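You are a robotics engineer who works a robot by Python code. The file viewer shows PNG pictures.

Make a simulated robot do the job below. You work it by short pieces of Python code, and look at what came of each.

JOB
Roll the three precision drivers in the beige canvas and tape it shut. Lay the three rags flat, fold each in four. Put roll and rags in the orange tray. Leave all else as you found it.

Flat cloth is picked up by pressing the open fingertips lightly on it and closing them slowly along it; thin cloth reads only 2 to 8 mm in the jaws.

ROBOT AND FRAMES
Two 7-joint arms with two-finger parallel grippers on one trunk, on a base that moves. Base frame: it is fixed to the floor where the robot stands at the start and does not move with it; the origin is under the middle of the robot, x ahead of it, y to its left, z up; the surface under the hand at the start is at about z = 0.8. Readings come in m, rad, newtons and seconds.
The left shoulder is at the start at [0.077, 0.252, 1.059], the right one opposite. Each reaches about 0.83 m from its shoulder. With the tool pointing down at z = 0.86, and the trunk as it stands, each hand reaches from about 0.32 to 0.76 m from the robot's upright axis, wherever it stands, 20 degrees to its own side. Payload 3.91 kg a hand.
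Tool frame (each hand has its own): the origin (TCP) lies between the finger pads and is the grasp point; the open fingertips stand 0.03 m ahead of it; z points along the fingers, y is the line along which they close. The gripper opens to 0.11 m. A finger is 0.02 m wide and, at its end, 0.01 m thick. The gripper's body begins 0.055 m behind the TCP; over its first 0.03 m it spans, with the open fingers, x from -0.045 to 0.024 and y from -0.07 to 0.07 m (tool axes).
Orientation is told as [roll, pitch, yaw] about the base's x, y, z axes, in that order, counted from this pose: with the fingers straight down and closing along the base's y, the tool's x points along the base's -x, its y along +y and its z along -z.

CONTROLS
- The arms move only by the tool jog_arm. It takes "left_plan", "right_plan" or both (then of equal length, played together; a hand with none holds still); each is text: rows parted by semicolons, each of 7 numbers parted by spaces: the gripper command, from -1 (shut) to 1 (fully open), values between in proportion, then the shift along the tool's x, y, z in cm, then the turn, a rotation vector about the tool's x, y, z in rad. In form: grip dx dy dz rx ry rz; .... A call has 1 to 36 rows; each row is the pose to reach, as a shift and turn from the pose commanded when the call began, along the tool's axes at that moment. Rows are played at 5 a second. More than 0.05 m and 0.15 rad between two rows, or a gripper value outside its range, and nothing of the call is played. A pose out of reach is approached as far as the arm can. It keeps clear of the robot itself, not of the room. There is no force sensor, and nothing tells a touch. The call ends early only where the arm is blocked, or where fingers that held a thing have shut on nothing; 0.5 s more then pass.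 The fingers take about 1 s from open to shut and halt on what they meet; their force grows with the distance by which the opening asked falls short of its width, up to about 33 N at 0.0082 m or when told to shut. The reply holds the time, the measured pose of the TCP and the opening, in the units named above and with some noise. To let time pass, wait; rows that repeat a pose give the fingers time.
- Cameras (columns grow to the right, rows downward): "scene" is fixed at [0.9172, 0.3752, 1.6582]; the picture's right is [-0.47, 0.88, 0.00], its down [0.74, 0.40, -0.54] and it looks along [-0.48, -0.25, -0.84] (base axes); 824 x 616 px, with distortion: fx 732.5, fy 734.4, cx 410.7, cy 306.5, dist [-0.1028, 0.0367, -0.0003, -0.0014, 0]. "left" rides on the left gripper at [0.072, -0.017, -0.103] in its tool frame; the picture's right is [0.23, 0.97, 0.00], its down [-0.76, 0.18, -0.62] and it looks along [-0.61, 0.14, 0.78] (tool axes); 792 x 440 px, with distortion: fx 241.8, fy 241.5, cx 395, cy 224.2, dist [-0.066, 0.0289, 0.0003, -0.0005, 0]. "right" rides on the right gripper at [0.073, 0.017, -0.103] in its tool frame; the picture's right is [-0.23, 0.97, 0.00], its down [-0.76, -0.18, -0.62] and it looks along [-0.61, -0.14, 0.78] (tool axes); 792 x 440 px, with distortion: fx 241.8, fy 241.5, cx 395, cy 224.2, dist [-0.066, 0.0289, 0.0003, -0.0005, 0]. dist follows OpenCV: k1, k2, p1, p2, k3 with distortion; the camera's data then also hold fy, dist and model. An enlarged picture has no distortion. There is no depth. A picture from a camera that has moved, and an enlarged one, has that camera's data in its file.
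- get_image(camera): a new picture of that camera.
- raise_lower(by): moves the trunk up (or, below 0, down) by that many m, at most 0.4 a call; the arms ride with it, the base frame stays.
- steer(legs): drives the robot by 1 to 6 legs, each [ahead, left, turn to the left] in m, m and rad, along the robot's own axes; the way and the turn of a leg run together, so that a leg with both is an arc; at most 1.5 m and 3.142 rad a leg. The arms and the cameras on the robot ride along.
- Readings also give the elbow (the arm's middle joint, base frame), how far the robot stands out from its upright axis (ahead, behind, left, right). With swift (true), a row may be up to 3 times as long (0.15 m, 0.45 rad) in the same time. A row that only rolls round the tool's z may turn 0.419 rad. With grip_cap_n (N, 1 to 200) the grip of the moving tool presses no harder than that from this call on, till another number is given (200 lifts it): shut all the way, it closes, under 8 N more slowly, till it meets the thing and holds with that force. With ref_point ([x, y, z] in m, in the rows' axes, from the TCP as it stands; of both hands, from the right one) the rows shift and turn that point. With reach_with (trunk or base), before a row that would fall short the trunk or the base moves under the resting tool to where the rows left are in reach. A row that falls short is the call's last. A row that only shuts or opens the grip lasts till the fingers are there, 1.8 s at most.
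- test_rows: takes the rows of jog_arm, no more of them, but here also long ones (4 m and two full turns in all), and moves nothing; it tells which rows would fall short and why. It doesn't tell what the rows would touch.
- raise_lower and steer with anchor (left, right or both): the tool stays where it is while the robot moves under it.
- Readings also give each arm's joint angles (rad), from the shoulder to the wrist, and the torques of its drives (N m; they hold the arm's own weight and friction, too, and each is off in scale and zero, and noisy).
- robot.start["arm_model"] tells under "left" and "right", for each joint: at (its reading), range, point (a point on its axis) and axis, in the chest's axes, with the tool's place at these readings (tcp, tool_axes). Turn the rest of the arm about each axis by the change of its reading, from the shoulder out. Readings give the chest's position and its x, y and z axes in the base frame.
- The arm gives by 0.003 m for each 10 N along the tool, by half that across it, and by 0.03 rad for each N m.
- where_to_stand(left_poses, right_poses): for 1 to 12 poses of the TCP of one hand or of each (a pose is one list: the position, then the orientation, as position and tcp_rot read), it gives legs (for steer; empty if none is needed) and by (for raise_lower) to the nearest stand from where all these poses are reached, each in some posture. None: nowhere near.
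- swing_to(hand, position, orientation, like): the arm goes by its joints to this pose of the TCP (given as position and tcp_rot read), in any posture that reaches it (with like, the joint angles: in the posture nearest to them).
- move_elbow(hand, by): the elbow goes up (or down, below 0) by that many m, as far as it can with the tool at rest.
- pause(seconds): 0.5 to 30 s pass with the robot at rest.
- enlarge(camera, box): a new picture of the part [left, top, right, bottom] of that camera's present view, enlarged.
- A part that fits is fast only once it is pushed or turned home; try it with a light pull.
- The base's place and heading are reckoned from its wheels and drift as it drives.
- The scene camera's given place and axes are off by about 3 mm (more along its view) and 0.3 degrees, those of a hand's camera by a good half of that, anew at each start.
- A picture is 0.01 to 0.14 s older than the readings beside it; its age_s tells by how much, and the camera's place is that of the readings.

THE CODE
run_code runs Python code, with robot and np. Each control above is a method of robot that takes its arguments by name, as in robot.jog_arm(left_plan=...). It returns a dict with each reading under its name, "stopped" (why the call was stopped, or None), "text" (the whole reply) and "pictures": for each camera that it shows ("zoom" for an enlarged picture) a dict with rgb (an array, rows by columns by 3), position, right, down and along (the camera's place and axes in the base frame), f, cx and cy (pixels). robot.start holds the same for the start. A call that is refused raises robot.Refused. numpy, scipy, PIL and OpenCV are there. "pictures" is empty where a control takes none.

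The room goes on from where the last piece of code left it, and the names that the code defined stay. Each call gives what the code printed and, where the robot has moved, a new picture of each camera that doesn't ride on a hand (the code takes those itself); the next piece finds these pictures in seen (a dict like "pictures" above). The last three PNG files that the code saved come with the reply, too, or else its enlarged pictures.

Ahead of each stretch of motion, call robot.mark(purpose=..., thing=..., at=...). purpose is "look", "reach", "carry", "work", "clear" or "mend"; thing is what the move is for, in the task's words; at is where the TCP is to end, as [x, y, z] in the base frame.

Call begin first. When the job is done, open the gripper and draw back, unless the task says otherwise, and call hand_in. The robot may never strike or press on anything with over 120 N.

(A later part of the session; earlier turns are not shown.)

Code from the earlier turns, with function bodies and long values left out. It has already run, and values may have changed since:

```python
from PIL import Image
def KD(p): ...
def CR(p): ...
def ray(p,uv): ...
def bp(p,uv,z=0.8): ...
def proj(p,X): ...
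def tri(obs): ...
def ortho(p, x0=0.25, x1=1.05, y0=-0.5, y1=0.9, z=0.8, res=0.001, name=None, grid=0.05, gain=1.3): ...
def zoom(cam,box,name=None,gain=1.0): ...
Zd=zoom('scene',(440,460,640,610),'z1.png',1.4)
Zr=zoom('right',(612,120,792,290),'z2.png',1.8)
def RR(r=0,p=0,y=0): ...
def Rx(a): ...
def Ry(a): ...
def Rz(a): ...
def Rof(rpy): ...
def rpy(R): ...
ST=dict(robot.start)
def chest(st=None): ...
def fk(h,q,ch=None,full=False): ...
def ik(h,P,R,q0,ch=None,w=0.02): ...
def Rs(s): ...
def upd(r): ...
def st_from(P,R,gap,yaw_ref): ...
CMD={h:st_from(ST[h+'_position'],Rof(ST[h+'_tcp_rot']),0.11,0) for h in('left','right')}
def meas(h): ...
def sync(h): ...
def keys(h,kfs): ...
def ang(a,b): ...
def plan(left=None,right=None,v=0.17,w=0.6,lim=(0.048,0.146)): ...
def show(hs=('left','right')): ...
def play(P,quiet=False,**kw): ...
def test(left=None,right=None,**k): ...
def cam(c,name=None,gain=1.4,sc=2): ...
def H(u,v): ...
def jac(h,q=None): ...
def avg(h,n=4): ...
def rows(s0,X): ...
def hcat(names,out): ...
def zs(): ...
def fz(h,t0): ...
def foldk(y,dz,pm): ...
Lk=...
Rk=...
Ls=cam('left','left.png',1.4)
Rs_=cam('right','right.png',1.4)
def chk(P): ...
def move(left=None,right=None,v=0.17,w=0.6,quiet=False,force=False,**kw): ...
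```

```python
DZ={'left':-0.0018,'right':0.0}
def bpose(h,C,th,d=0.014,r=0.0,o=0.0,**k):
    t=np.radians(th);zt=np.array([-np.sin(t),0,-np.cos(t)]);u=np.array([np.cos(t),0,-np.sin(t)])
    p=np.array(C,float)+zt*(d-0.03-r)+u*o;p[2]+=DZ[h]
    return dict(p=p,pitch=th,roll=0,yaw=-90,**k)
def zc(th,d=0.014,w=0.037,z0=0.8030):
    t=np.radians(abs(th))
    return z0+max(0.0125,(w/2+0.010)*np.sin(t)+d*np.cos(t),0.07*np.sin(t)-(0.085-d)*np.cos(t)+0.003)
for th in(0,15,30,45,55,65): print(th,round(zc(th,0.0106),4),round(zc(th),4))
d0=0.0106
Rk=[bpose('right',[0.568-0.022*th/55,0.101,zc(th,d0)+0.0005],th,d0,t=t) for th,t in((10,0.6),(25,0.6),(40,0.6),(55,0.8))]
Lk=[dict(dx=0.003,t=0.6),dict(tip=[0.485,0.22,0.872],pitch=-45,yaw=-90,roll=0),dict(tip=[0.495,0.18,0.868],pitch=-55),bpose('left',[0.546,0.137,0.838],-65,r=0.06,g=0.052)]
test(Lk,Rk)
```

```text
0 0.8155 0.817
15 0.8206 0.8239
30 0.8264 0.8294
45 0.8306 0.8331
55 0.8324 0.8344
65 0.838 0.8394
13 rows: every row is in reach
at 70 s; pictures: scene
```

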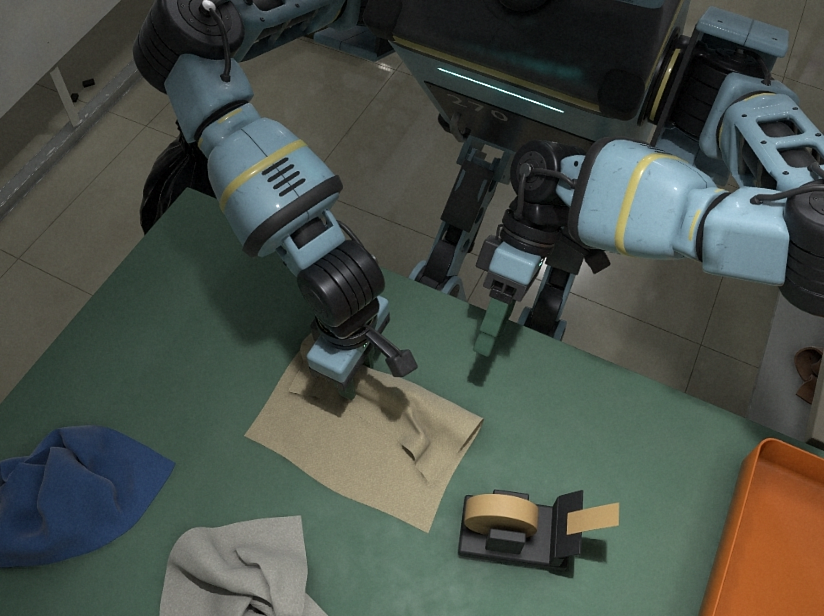

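```python
Rk[-1]=bpose('right',[0.546,0.101,0.837],55,d0,t=0.8)
robot.mark(purpose='work',thing='canvas roll',at=list(Rk[-1]['p']))
move(Lk,Rk)
cam('left','left.png',1.5);cam('right','right.png',1.5);zs()
```

```text
STOPPED: stopped in row 9 (right hand): the held thing left the tool; the commanded pose is now the measured one
t: 71.7
left_position: [0.467, 0.1934, 0.8876]
left_tcp_rot: [0.901, 0.007, -1.578]
left_finger_gap: 0.0595
left_joint angles: [2.471, 0.209, -2.035, 2.47, 0.787, -1.682, 0.77]
left_joint torques: [9.51, 1.49, 7.16, -0.89, -0.29, -0.49, -0.02]
left_elbow: [0.4539, 0.428, 1.1551]
right_position: [0.5657, 0.101, 0.8448]
right_tcp_rot: [-0.618, 0.001, -1.572]
right_finger_gap: 0.0278
right_joint angles: [2.269, 0.059, -2.047, 1.047, -0.731, 1.648, -0.733]
right_joint torques: [19.79, -0.08, 5.96, -3.14, 0.65, 0.5, -0.12]
right_elbow: [0.47, -0.1121, 1.089]
left joints allow a turn about the tool'
left meas [  0.467    0.1934   0.8876  -0.0746 -51.6246 -90.5707   0.0595] 
   err mm [-10.1  56.4  19.3] deg [-0.1 13.4 -0.6] q [2.471, 0.209, -2.035, 2.47, 0.787, -1.682, 0.77] tau [9.51, 1.49, 7.16, -0.89, -0.29, -0.49, -0.02]
right meas [  0.5657   0.101    0.8448   0.0867  35.4087 -90.023    0.0278] 
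   err mm [ 3.8  0.  -3.3] deg [  0.1 -19.6  -0. ] q [2.269, 0.059, -2.047, 1.047, -0.731, 1.648, -0.733] tau [19.79, -0.08, 5.96, -3.14, 0.65, 0.5, -0.12]
Traceback (most recent call last):
  File "code28", line 4, in <module>
    move(Lk,Rk)
    ~~~~^^^^^^^
  File "code26", line 13, in move
    return play(P,quiet,**kw)
  File "code6", line 67, in play
    show(P.keys());raise RuntimeError('stopped')
                   ^^^^^^^^^^^^^^^^^^^^^^^^^^^^^
RuntimeError: stopped
at 72 s; pictures: scene
```

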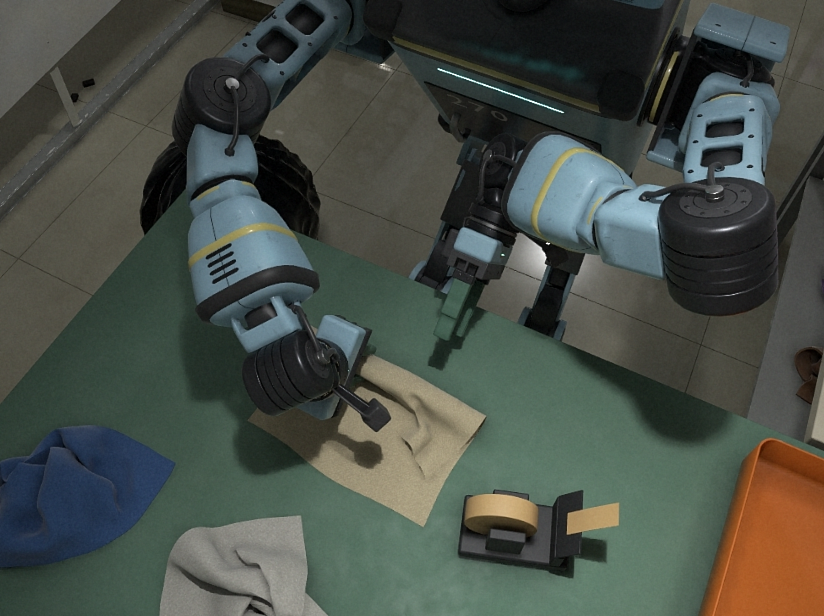

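```python
print(ST['text'])
sync('left');sync('right')
Ls=cam('left','left.png',1.5);Rs_=cam('right','right.png',1.5);zoom('scene',(230,320,510,530),'zs.png',1.4)
```

```text
t: 71.7
left_position: [0.467, 0.1934, 0.8876]
left_tcp_rot: [0.901, 0.007, -1.578]
left_finger_gap: 0.0595
left_joint angles: [2.471, 0.209, -2.035, 2.47, 0.787, -1.682, 0.77]
left_joint torques: [9.51, 1.49, 7.16, -0.89, -0.29, -0.49, -0.02]
left_elbow: [0.4539, 0.428, 1.1551]
right_position: [0.5657, 0.101, 0.8448]
right_tcp_rot: [-0.618, 0.001, -1.572]
right_finger_gap: 0.0278
right_joint angles: [2.269, 0.059, -2.047, 1.047, -0.731, 1.648, -0.733]
right_joint torques: [19.79, -0.08, 5.96, -3.14, 0.65, 0.5, -0.12]
right_elbow: [0.47, -0.1121, 1.089]
left joints allow a turn about the tool's z of: [1.745, -2.618]
right joints allow a turn about the tool's z of: [4.014, -2.443]
trunk travel left (down, up): [-0.321, 0.193]
robot x, y, heading: [0.0573, 0.1294, 0.0]
stands out: [0.68, 0.31, 0.38, 0.32]
chest position: [0.1202, 0.1323, 1.0693]
chest axes: [[0.8436, 0.0015, -0.5369], [-0.0016, 1.0, 0.0003], [0.5369, 0.0006, 0.8436]]
stopped in row 9 (right hand): the held thing left the tool; the commanded pose is now the measured one
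at 72 s; pictures: left.png, right.png, zs.png
```

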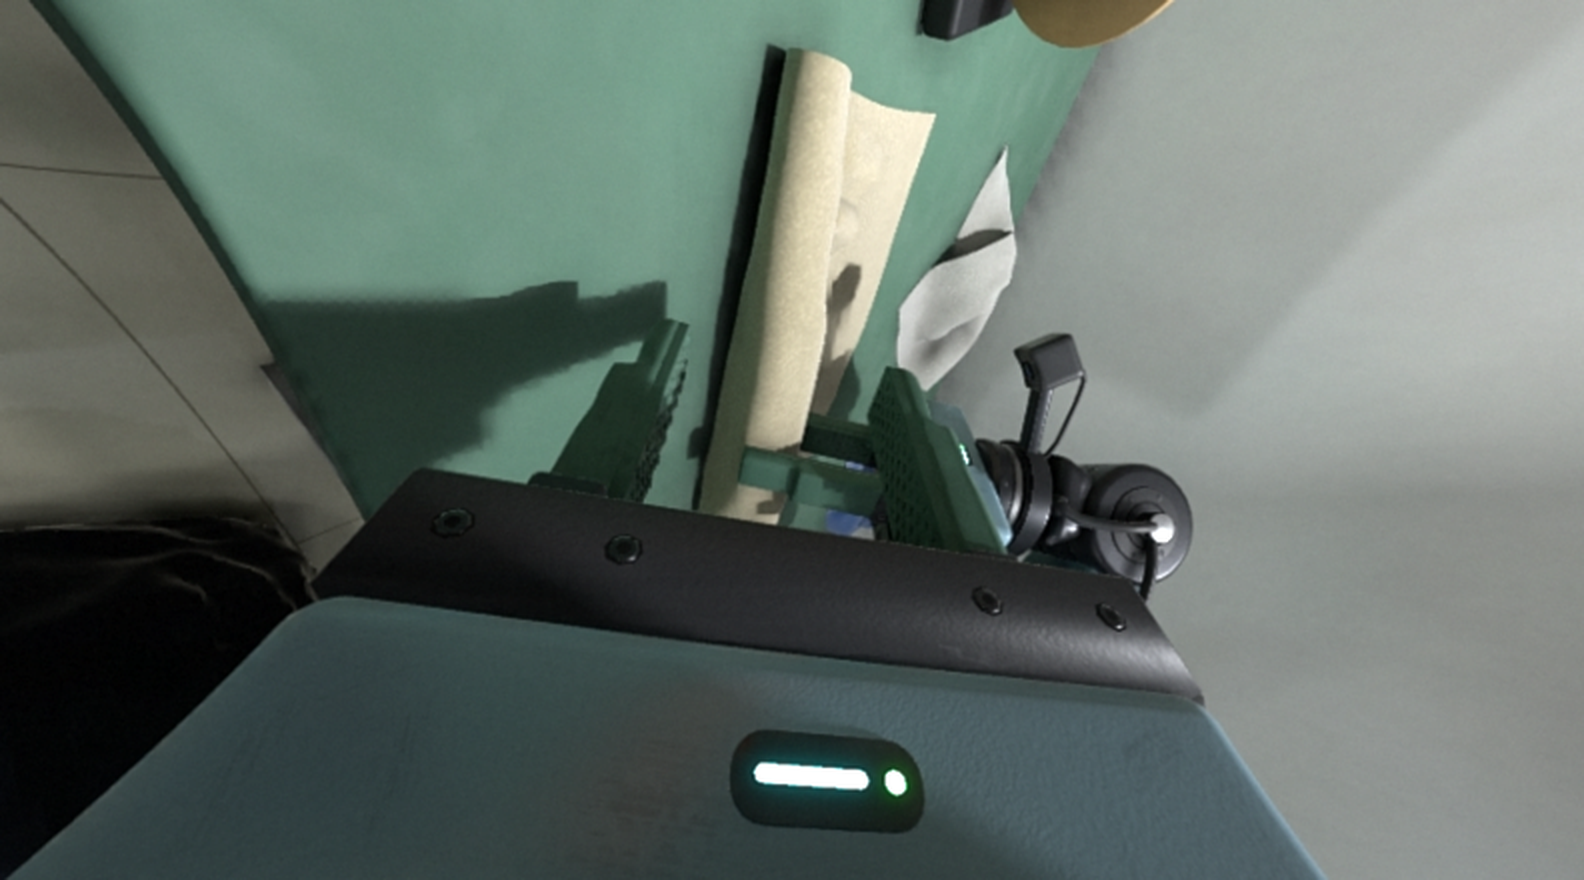

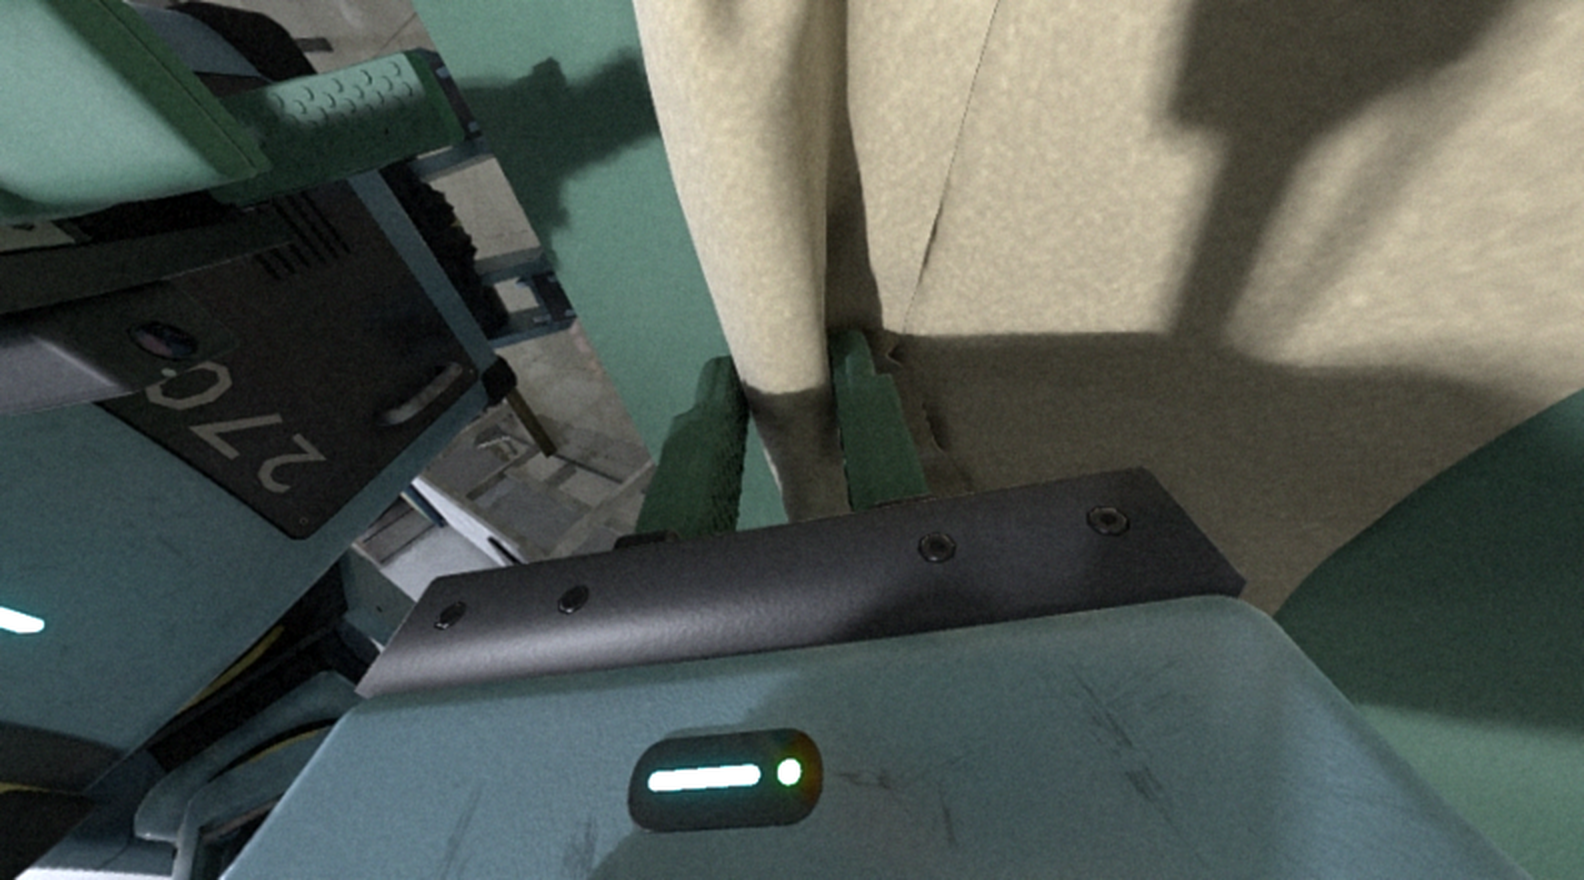

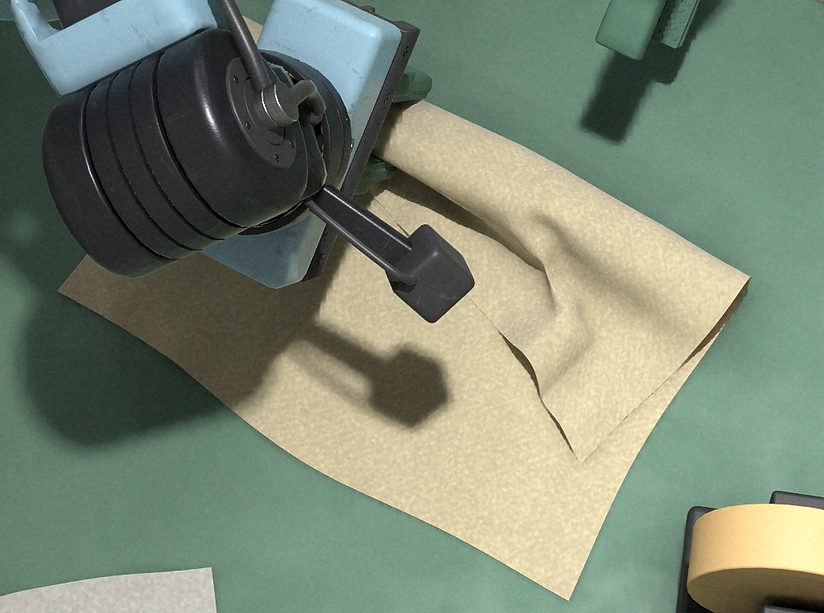

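```python
CMD['right'][6]=0.028
robot.mark(purpose='mend',thing='canvas roll',at=[0.548,0.101,0.836])
move(right=[dict(tip=[0.548,0.101,0.822],pitch=-2,roll=0,yaw=-90,g=0.031,t=1.4),dict(tip=[0.548,0.101,0.809],g=0.046,pitch=0,t=0.8),dict(tip=[0.548,0.101,0.806],g=0.062,t=0.8),dict(tip=[0.548,0.101,0.845],g=0.064,t=0.6)])
Ls=cam('left','left.png',1.5);Rs_=cam('right','right.png',1.5);Ss=zoom('scene',(230,320,510,530),'zs.png',1.4)
```

```text
rows 18 t 76.0
right meas [  0.5475   0.1011   0.8753   0.1145  -0.1147 -90.0692   0.0624] 
   err mm [-0.5  0.1  0.3] deg [ 0.1 -0.1 -0.1] q [2.601, 0.197, -2.126, 1.712, -1.133, 1.098, -0.29] tau [17.17, 1.71, 6.85, -3.65, 0.19, 0.09, -0.1]
at 76 s; pictures: scene, left.png, right.png, zs.png
```

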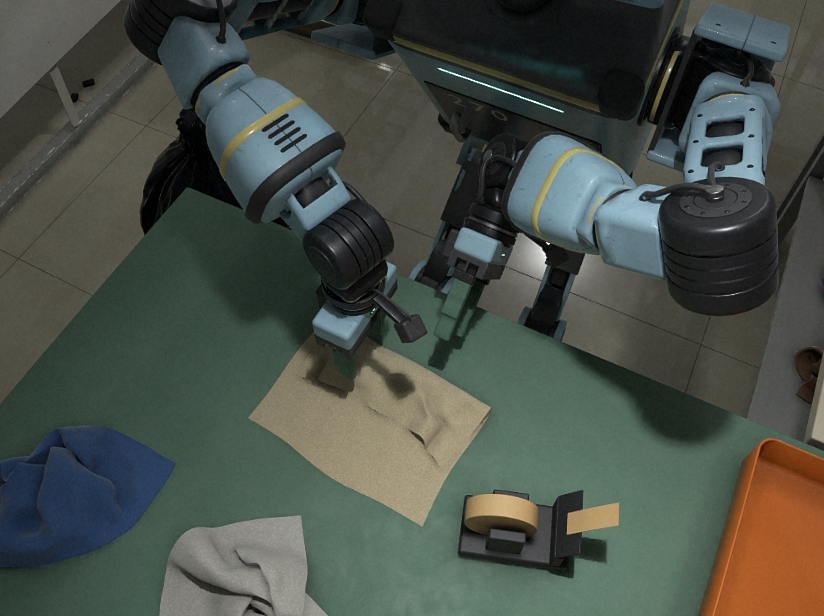

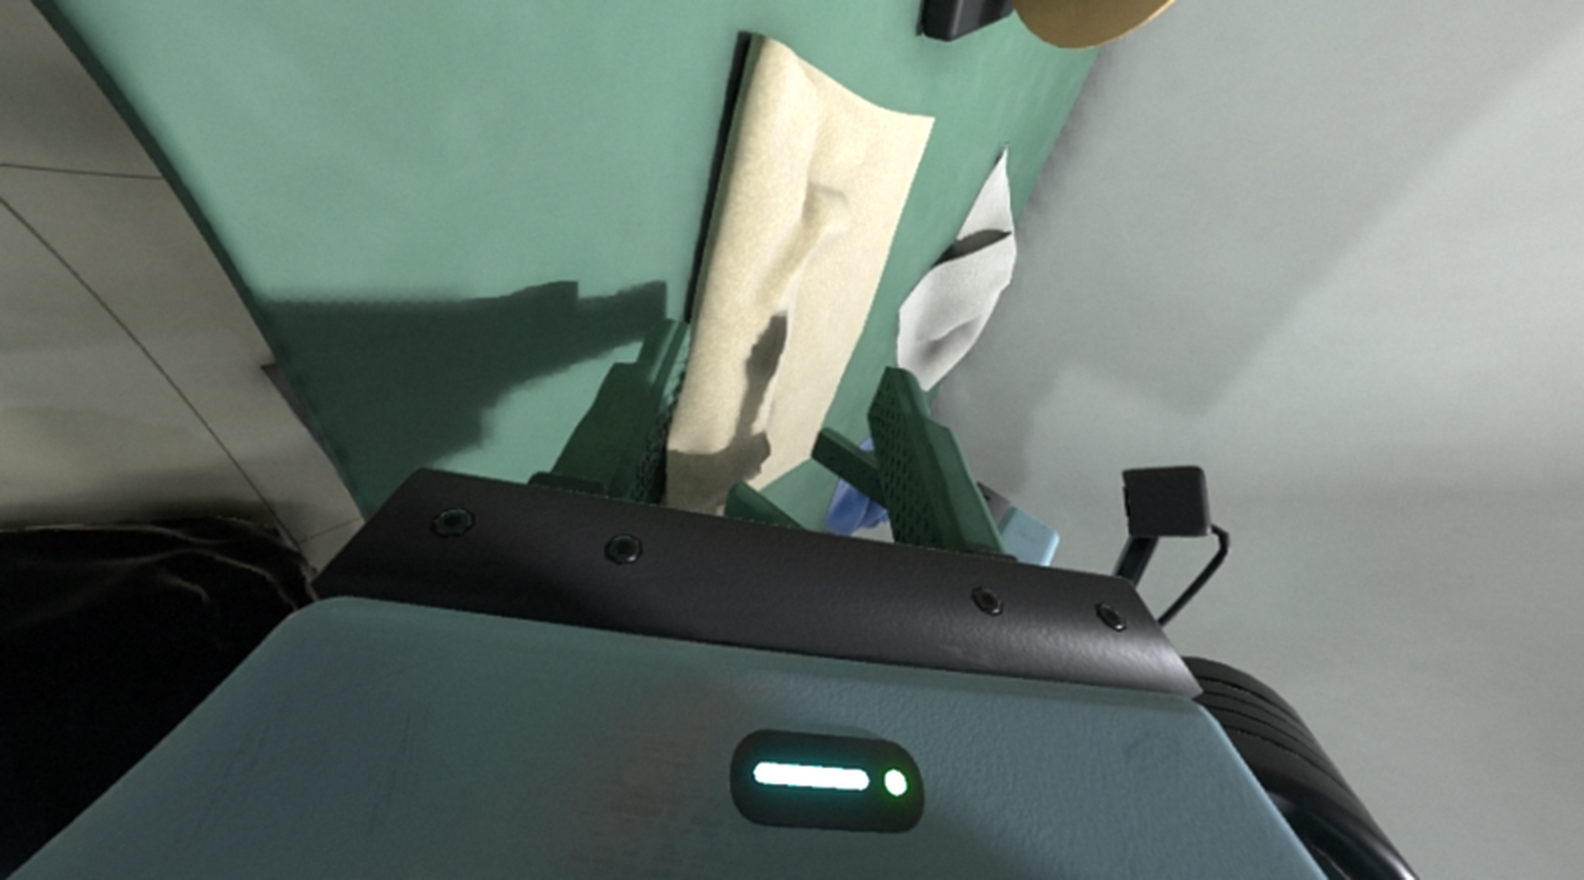

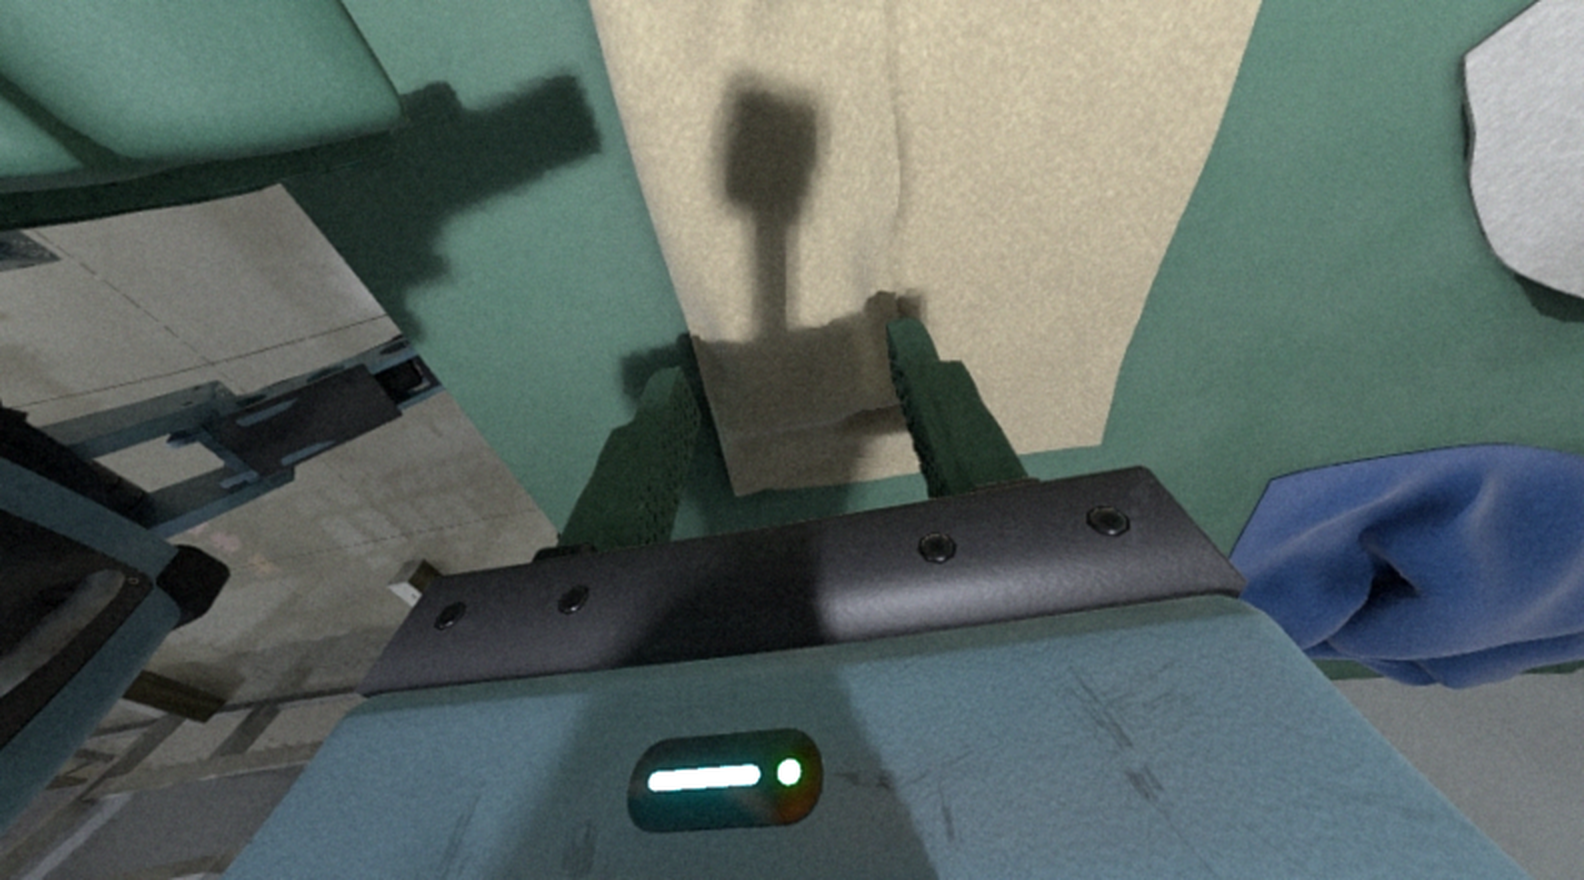

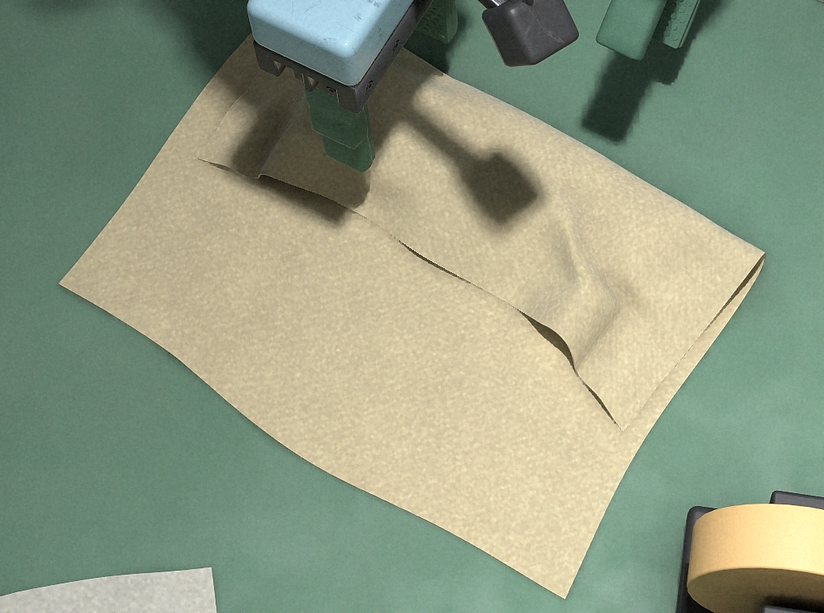

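```python
ortho(Rs_,0.48,0.72,-0.01,0.25,z=0.80,res=0.0004,name='o2.png',grid=0.02,gain=1.2)
ortho(Ss,0.48,0.72,-0.01,0.36,z=0.80,res=0.0004,name='o1.png',grid=0.02,gain=1.3);hcat(['o1.png','o2.png'],'o3.png')
print(bp(Ls,H(934,118),0.7985),bp(Ls,H(760,34),0.805),bp(Rs_,H(1101,444),0.80),bp(Rs_,H(736,496),0.805))
print('tape roll top',tri([(Zd,(250,222)),(Zr,(425,246))]))
```

```text
[0.6925 0.2653 0.7985] [0.5269 0.2746 0.805 ] [0.6775 0.0041 0.8   ] [0.4994 0.016  0.805 ]
tape roll top (array([0.6718, 0.345 , 0.877 ]), [0.0089, 0.0089])
at 76 s; pictures: o2.png, o1.png, o3.png
```

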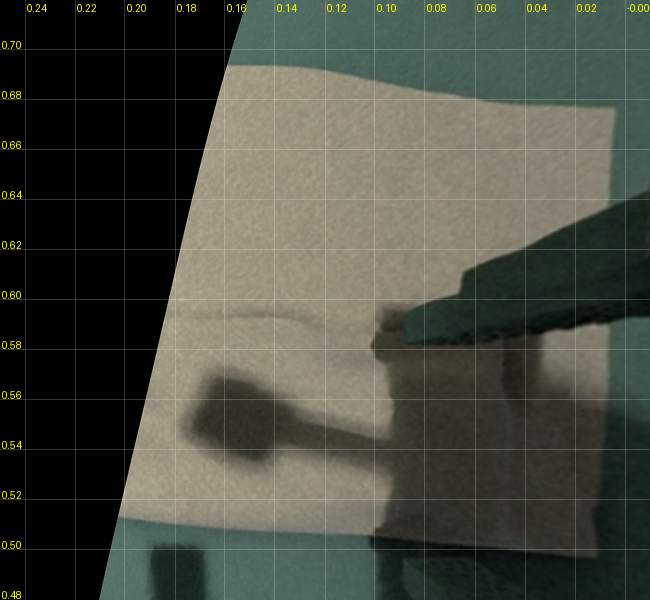

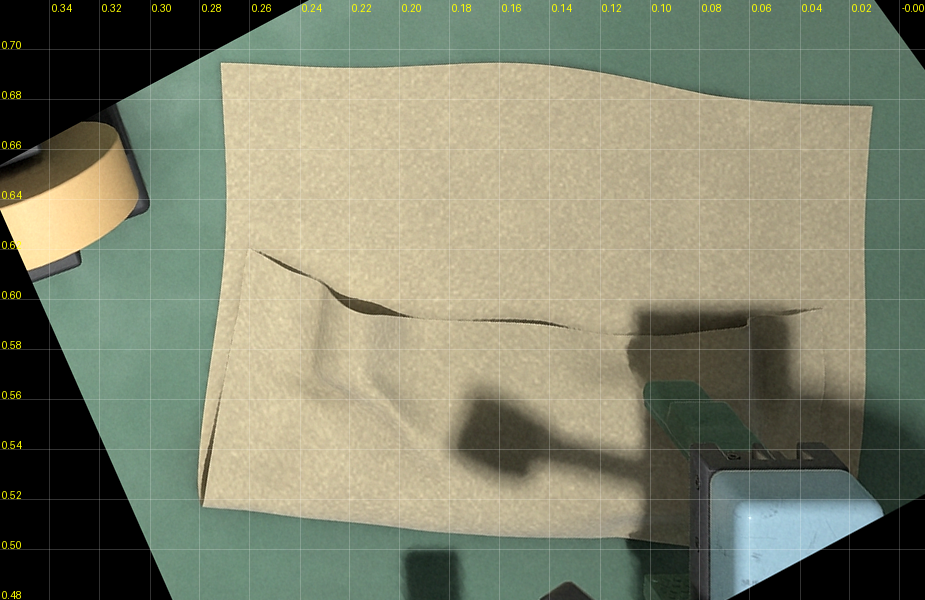

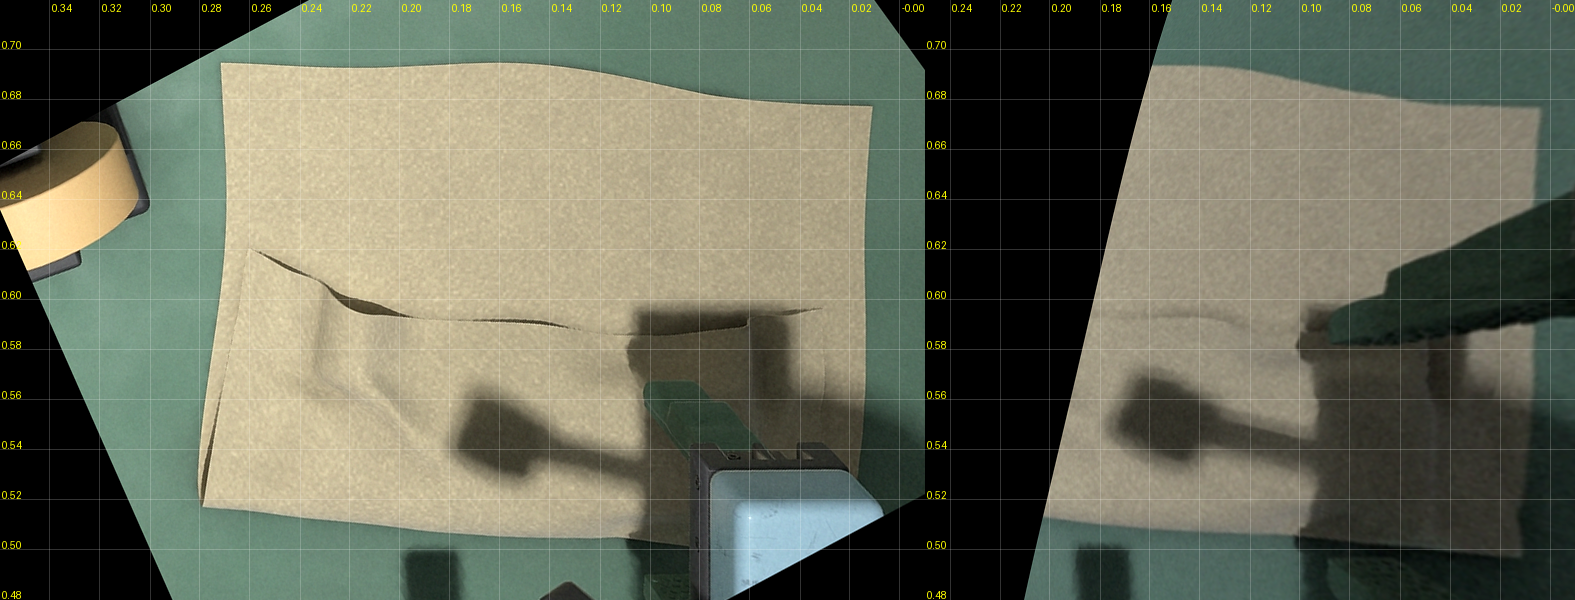

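```python
robot.mark(purpose='reach',thing='far edge of the beige canvas',at=[0.652,0.045,0.83])
Lk=[dict(tip=[0.56,0.222,0.868],pitch=-25,g=0.045),dict(tip=[0.66,0.225,0.835],pitch=0,roll=0,yaw=-92,g=0.032),dict(tip=[0.667,0.225,0.806],v=0.06)]
Rk=[dict(tip=[0.60,0.06,0.85],g=0.045),dict(tip=[0.648,0.045,0.835],pitch=0,roll=0,yaw=-93,g=0.032),dict(tip=[0.652,0.045,0.808],v=0.06)]
move(Lk,Rk,grip_cap_n=20)
T0={h:np.array(ST[h+'_joint torques']) for h in CMD}
Ls=cam('left');Rs_=cam('right')
ortho(Ls,0.58,0.74,0.14,0.32,z=0.7985,res=0.0004,name='o1.png',grid=0.02,gain=1.2);ortho(Rs_,0.58,0.74,-0.04,0.14,z=0.80,res=0.0004,name='o2.png',grid=0.02,gain=1.2);hcat(['o1.png','o2.png'],'o3.png')
import os
def only(*names):
    for n in names: Image.open(n).copy().save('v_'+n)
```

```text
rows 11 t 78.7
left meas [  0.6673   0.2248   0.8358   0.1188   0.1103 -92.1314   0.0334] 
   err mm [ 0.3 -0.2 -0.2] deg [ 0.1  0.1 -0.1] q [2.251, 0.274, -1.878, 1.241, 1.768, -1.353, -0.681] tau [14.51, 0.66, 8.68, -1.46, -0.03, 0.12, 0.09]
right meas [  0.6516   0.0448   0.8381   0.1259   0.2231 -92.876    0.0334] 
   err mm [-0.4 -0.2  0.1] deg [0.1 0.2 0.1] q [2.429, 0.225, -2.159, 1.328, -1.131, 1.164, -0.593] tau [20.33, 0.91, 6.63, -3.42, 0.13, 0.01, -0.06]
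at 79 s; pictures: scene, o1.png, o2.png, o3.png
```

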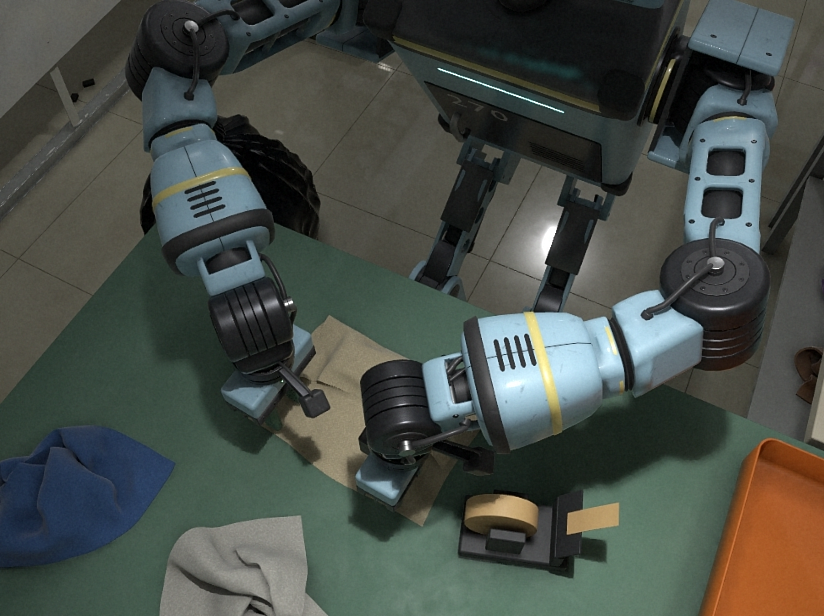

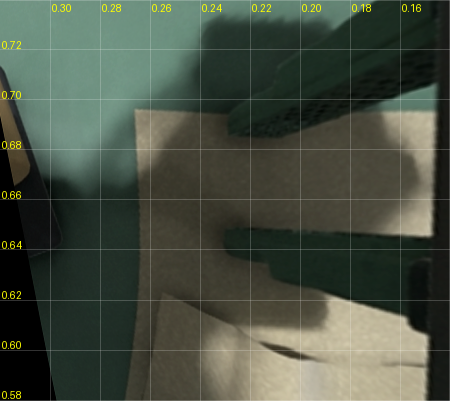

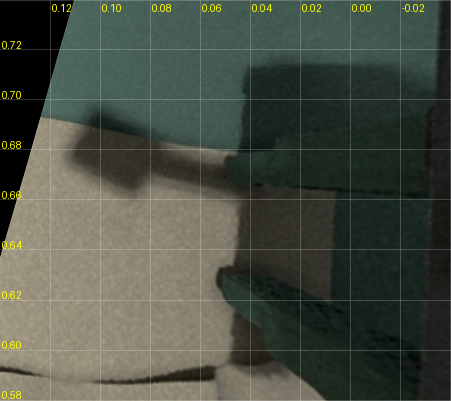

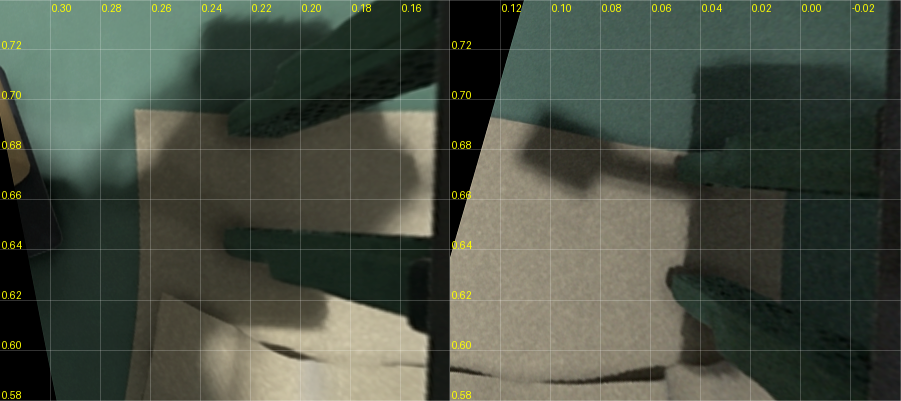

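```python
ZP={'left':0.827,'right':0.829}
def press(hs,z=None,t=0.6,maxit=3):
    t0={h:np.array(ST[h+'_joint torques']) for h in hs}
    move(**{h:[dict(z=(z or {}).get(h,ZP[h]),t=t)] for h in hs},quiet=True,force=True)
    for i in range(maxit+1):
        st={h:(meas(h)[2]-CMD[h][2],fz(h,t0[h])) for h in hs}
        print({h:(round(CMD[h][2],4),round(e*1000,1),round(f,1)) for h,(e,f) in st.items()})
        need=[h for h,(e,f) in st.items() if e<0.0009 and f<3]
        if not need or i==maxit: break
        move(**{h:[dict(dz=-0.0015,t=0.2)] for h in need},quiet=True,force=True)
press(['left','right'])
robot.mark(purpose='work',thing='far edge of the beige canvas',at=[0.638,0.046,0.83])
k=[dict(dx=-0.009,g=0.013,t=1.0),dict(dx=-0.005,g=0,t=0.4)]
move(k,k)
cam('left','left.png',1.5);cam('right','right.png',1.5)
```

```text
{'left': (np.float64(0.827), np.float64(0.6), np.float64(2.1)), 'right': (np.float64(0.829), np.float64(0.9), np.float64(2.2))}
{'left': (np.float64(0.8255), np.float64(2.0), np.float64(3.8)), 'right': (np.float64(0.829), np.float64(0.8), np.float64(3.0))}
{'left': (np.float64(0.8255), np.float64(2.0), np.float64(3.6)), 'right': (np.float64(0.8275), np.float64(2.3), np.float64(5.9))}
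rows 7 t 82.9
left meas [  0.6536   0.2249   0.8276  -0.0676  -0.2842 -92.074    0.005 ] 
   err mm [ 0.6 -0.1  2.1] deg [-0.1 -0.3 -0.1] q [2.258, 0.3, -1.904, 1.323, 1.759, -1.311, -0.63] tau [12.91, 0.65, 7.48, -1.17, 0.08, -0.11, 0.1]
right meas [  0.6382   0.0453   0.8296  -0.1144   0.006  -92.9911   0.0055] 
   err mm [0.2 0.3 2.1] deg [-0.1  0.   0. ] q [2.443, 0.23, -2.19, 1.395, -1.138, 1.119, -0.548] tau [17.18, 0.52, 5.13, -2.57, 0.33, 0.19, -0.1]
at 83 s; pictures: scene, left.png, right.png
```

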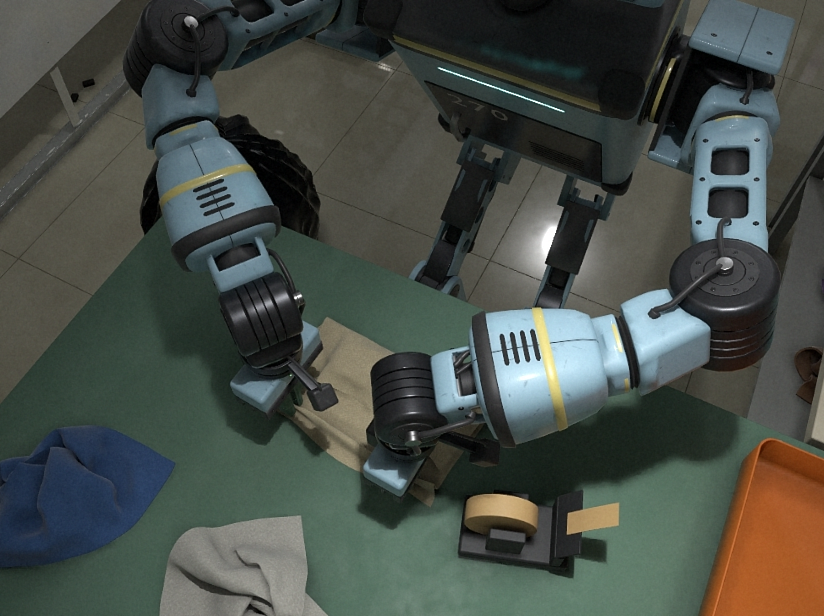

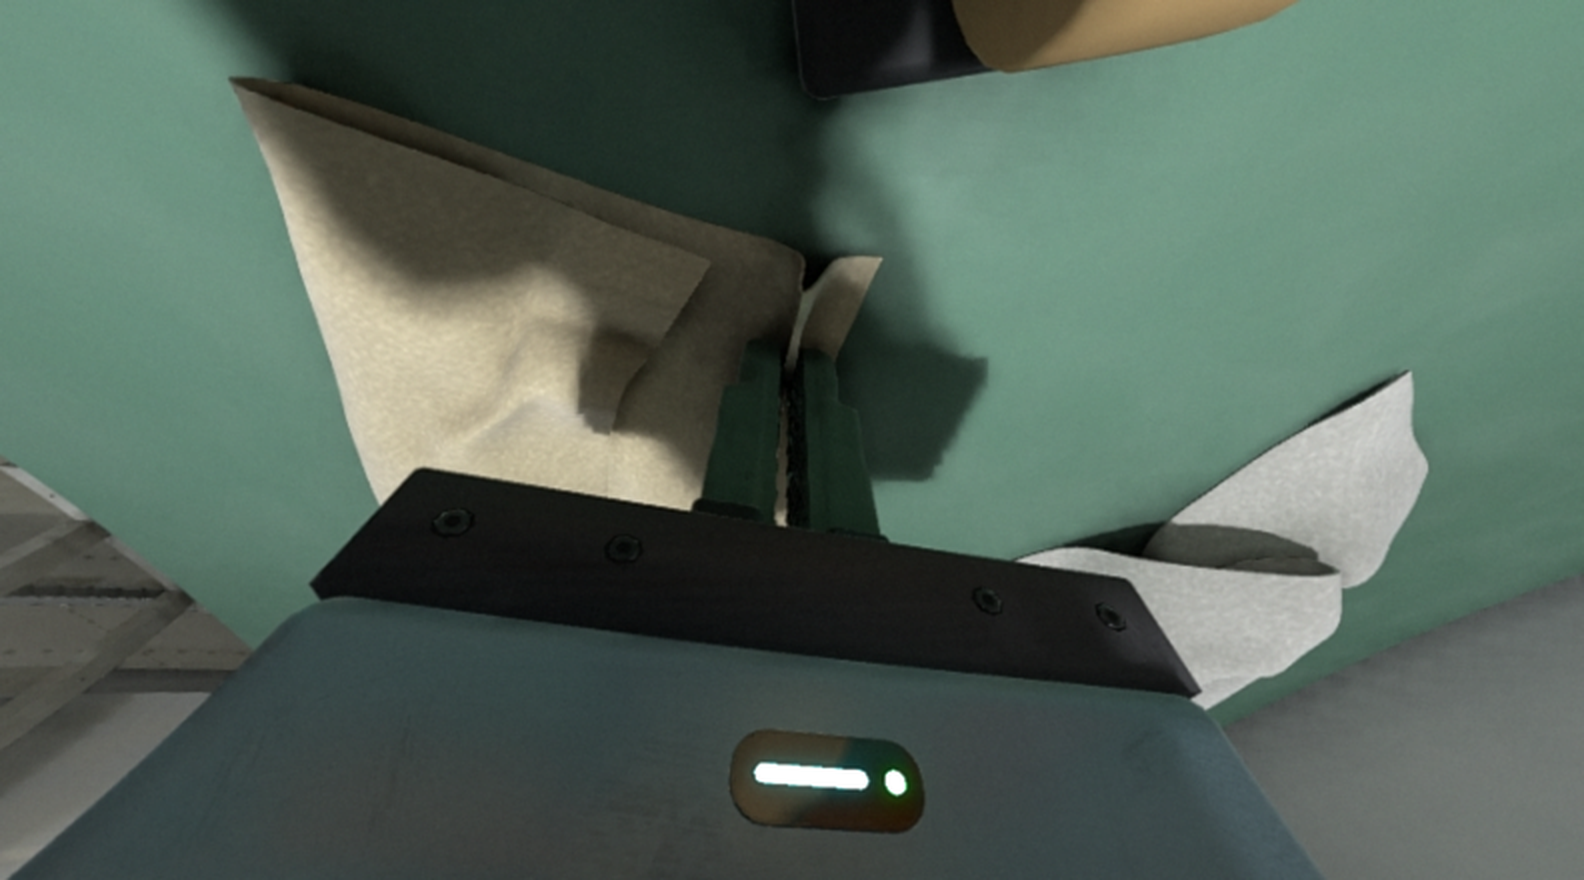

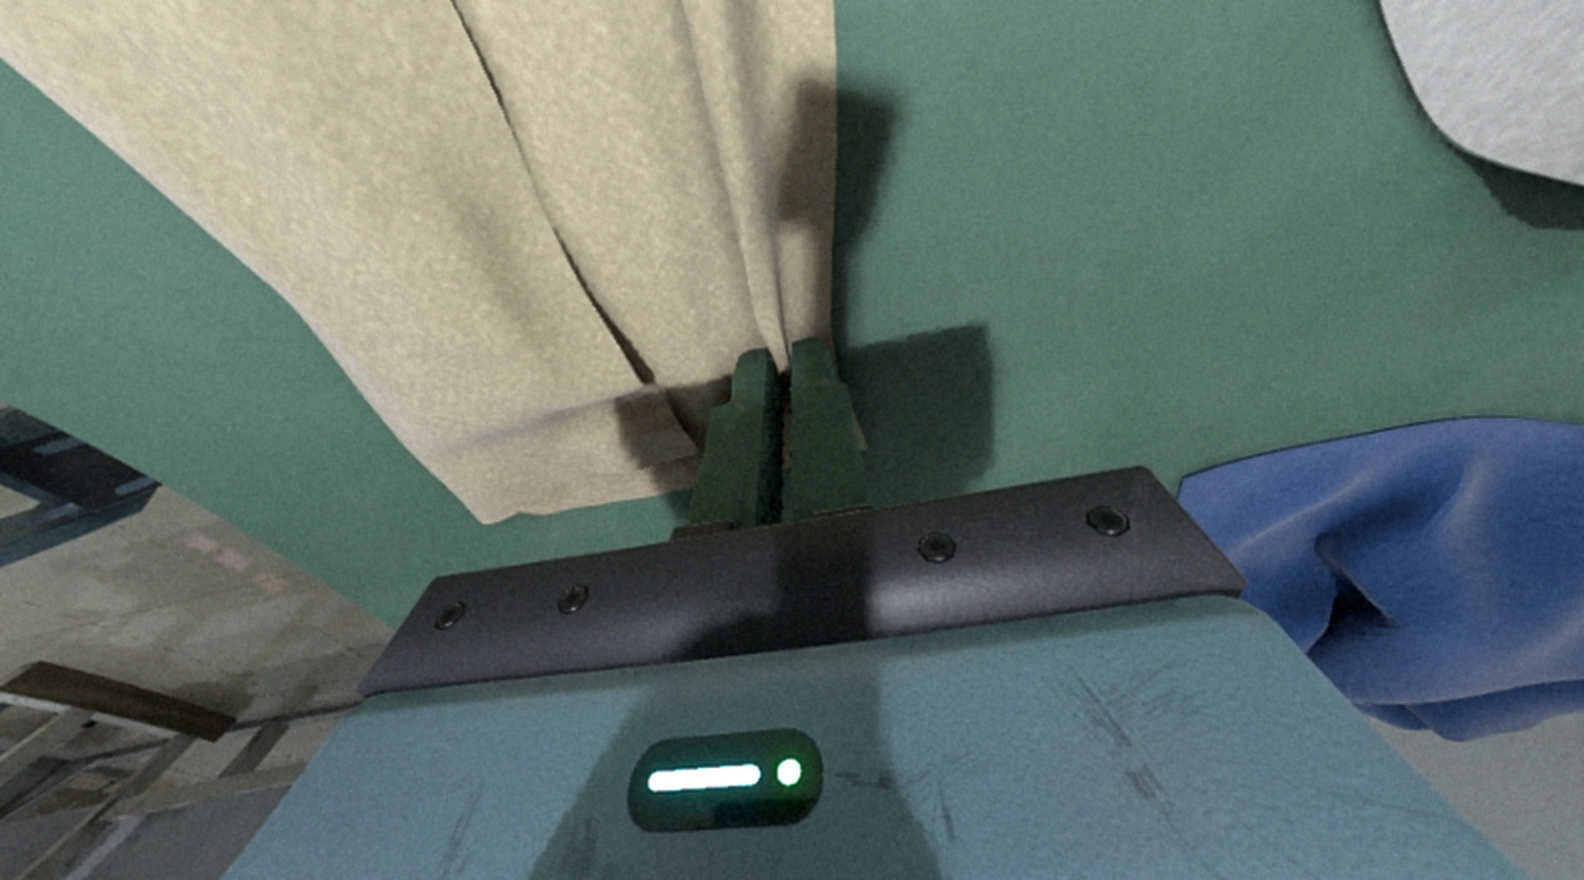

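```python
def fold2(x0,y0,dz,xe):
    return [dict(tip=[x0-0.010,y0+0.001,0.828+dz],pitch=-4,v=0.06),dict(tip=[x0-0.050,y0+0.003,0.862+dz],pitch=-14,v=0.07),dict(tip=[x0-0.100,y0+0.006,0.860+dz],pitch=-26,v=0.07),dict(tip=[xe+0.008,y0+0.008,0.836+dz],pitch=-36,v=0.06),dict(tip=[xe,y0+0.009,0.820+dz],pitch=-40,v=0.04)]
Lk=fold2(0.653,0.225,-0.002,0.502);Rk=fold2(0.638,0.045,0,0.492)
robot.mark(purpose='work',thing='beige canvas, wrapped over the bundle',at=[0.473,0.054,0.843])
move(Lk,Rk)
Ls=cam('left','left.png',1.5);Rs_=cam('right','right.png',1.5);Ss=zoom('scene',(260,280,540,490),'zs.png',1.4)
```

```text
rows 21 t 87.6
left meas [  0.4829   0.2336   0.8413  -0.0434 -40.0075 -91.9234   0.0019] 
   err mm [ 0.2 -0.4  0.3] deg [-0.  -0.   0.1] q [2.421, 0.408, -2.114, 2.433, 0.78, -1.454, 0.578] tau [9.35, -0.3, 6.8, -0.6, -0.26, -0.38, -0.02]
right meas [  0.4723   0.0545   0.8436   0.1863 -40.0414 -93.1637   0.0019] 
   err mm [-0.4  0.5  0.6] deg [ 0.2 -0.  -0.2] q [2.519, 0.262, -2.166, 2.423, -2.293, 1.398, 0.806] tau [13.41, 1.09, 5.62, -1.1, -0.23, 0.43, -0.13]
at 88 s; pictures: scene, left.png, right.png, zs.png
```

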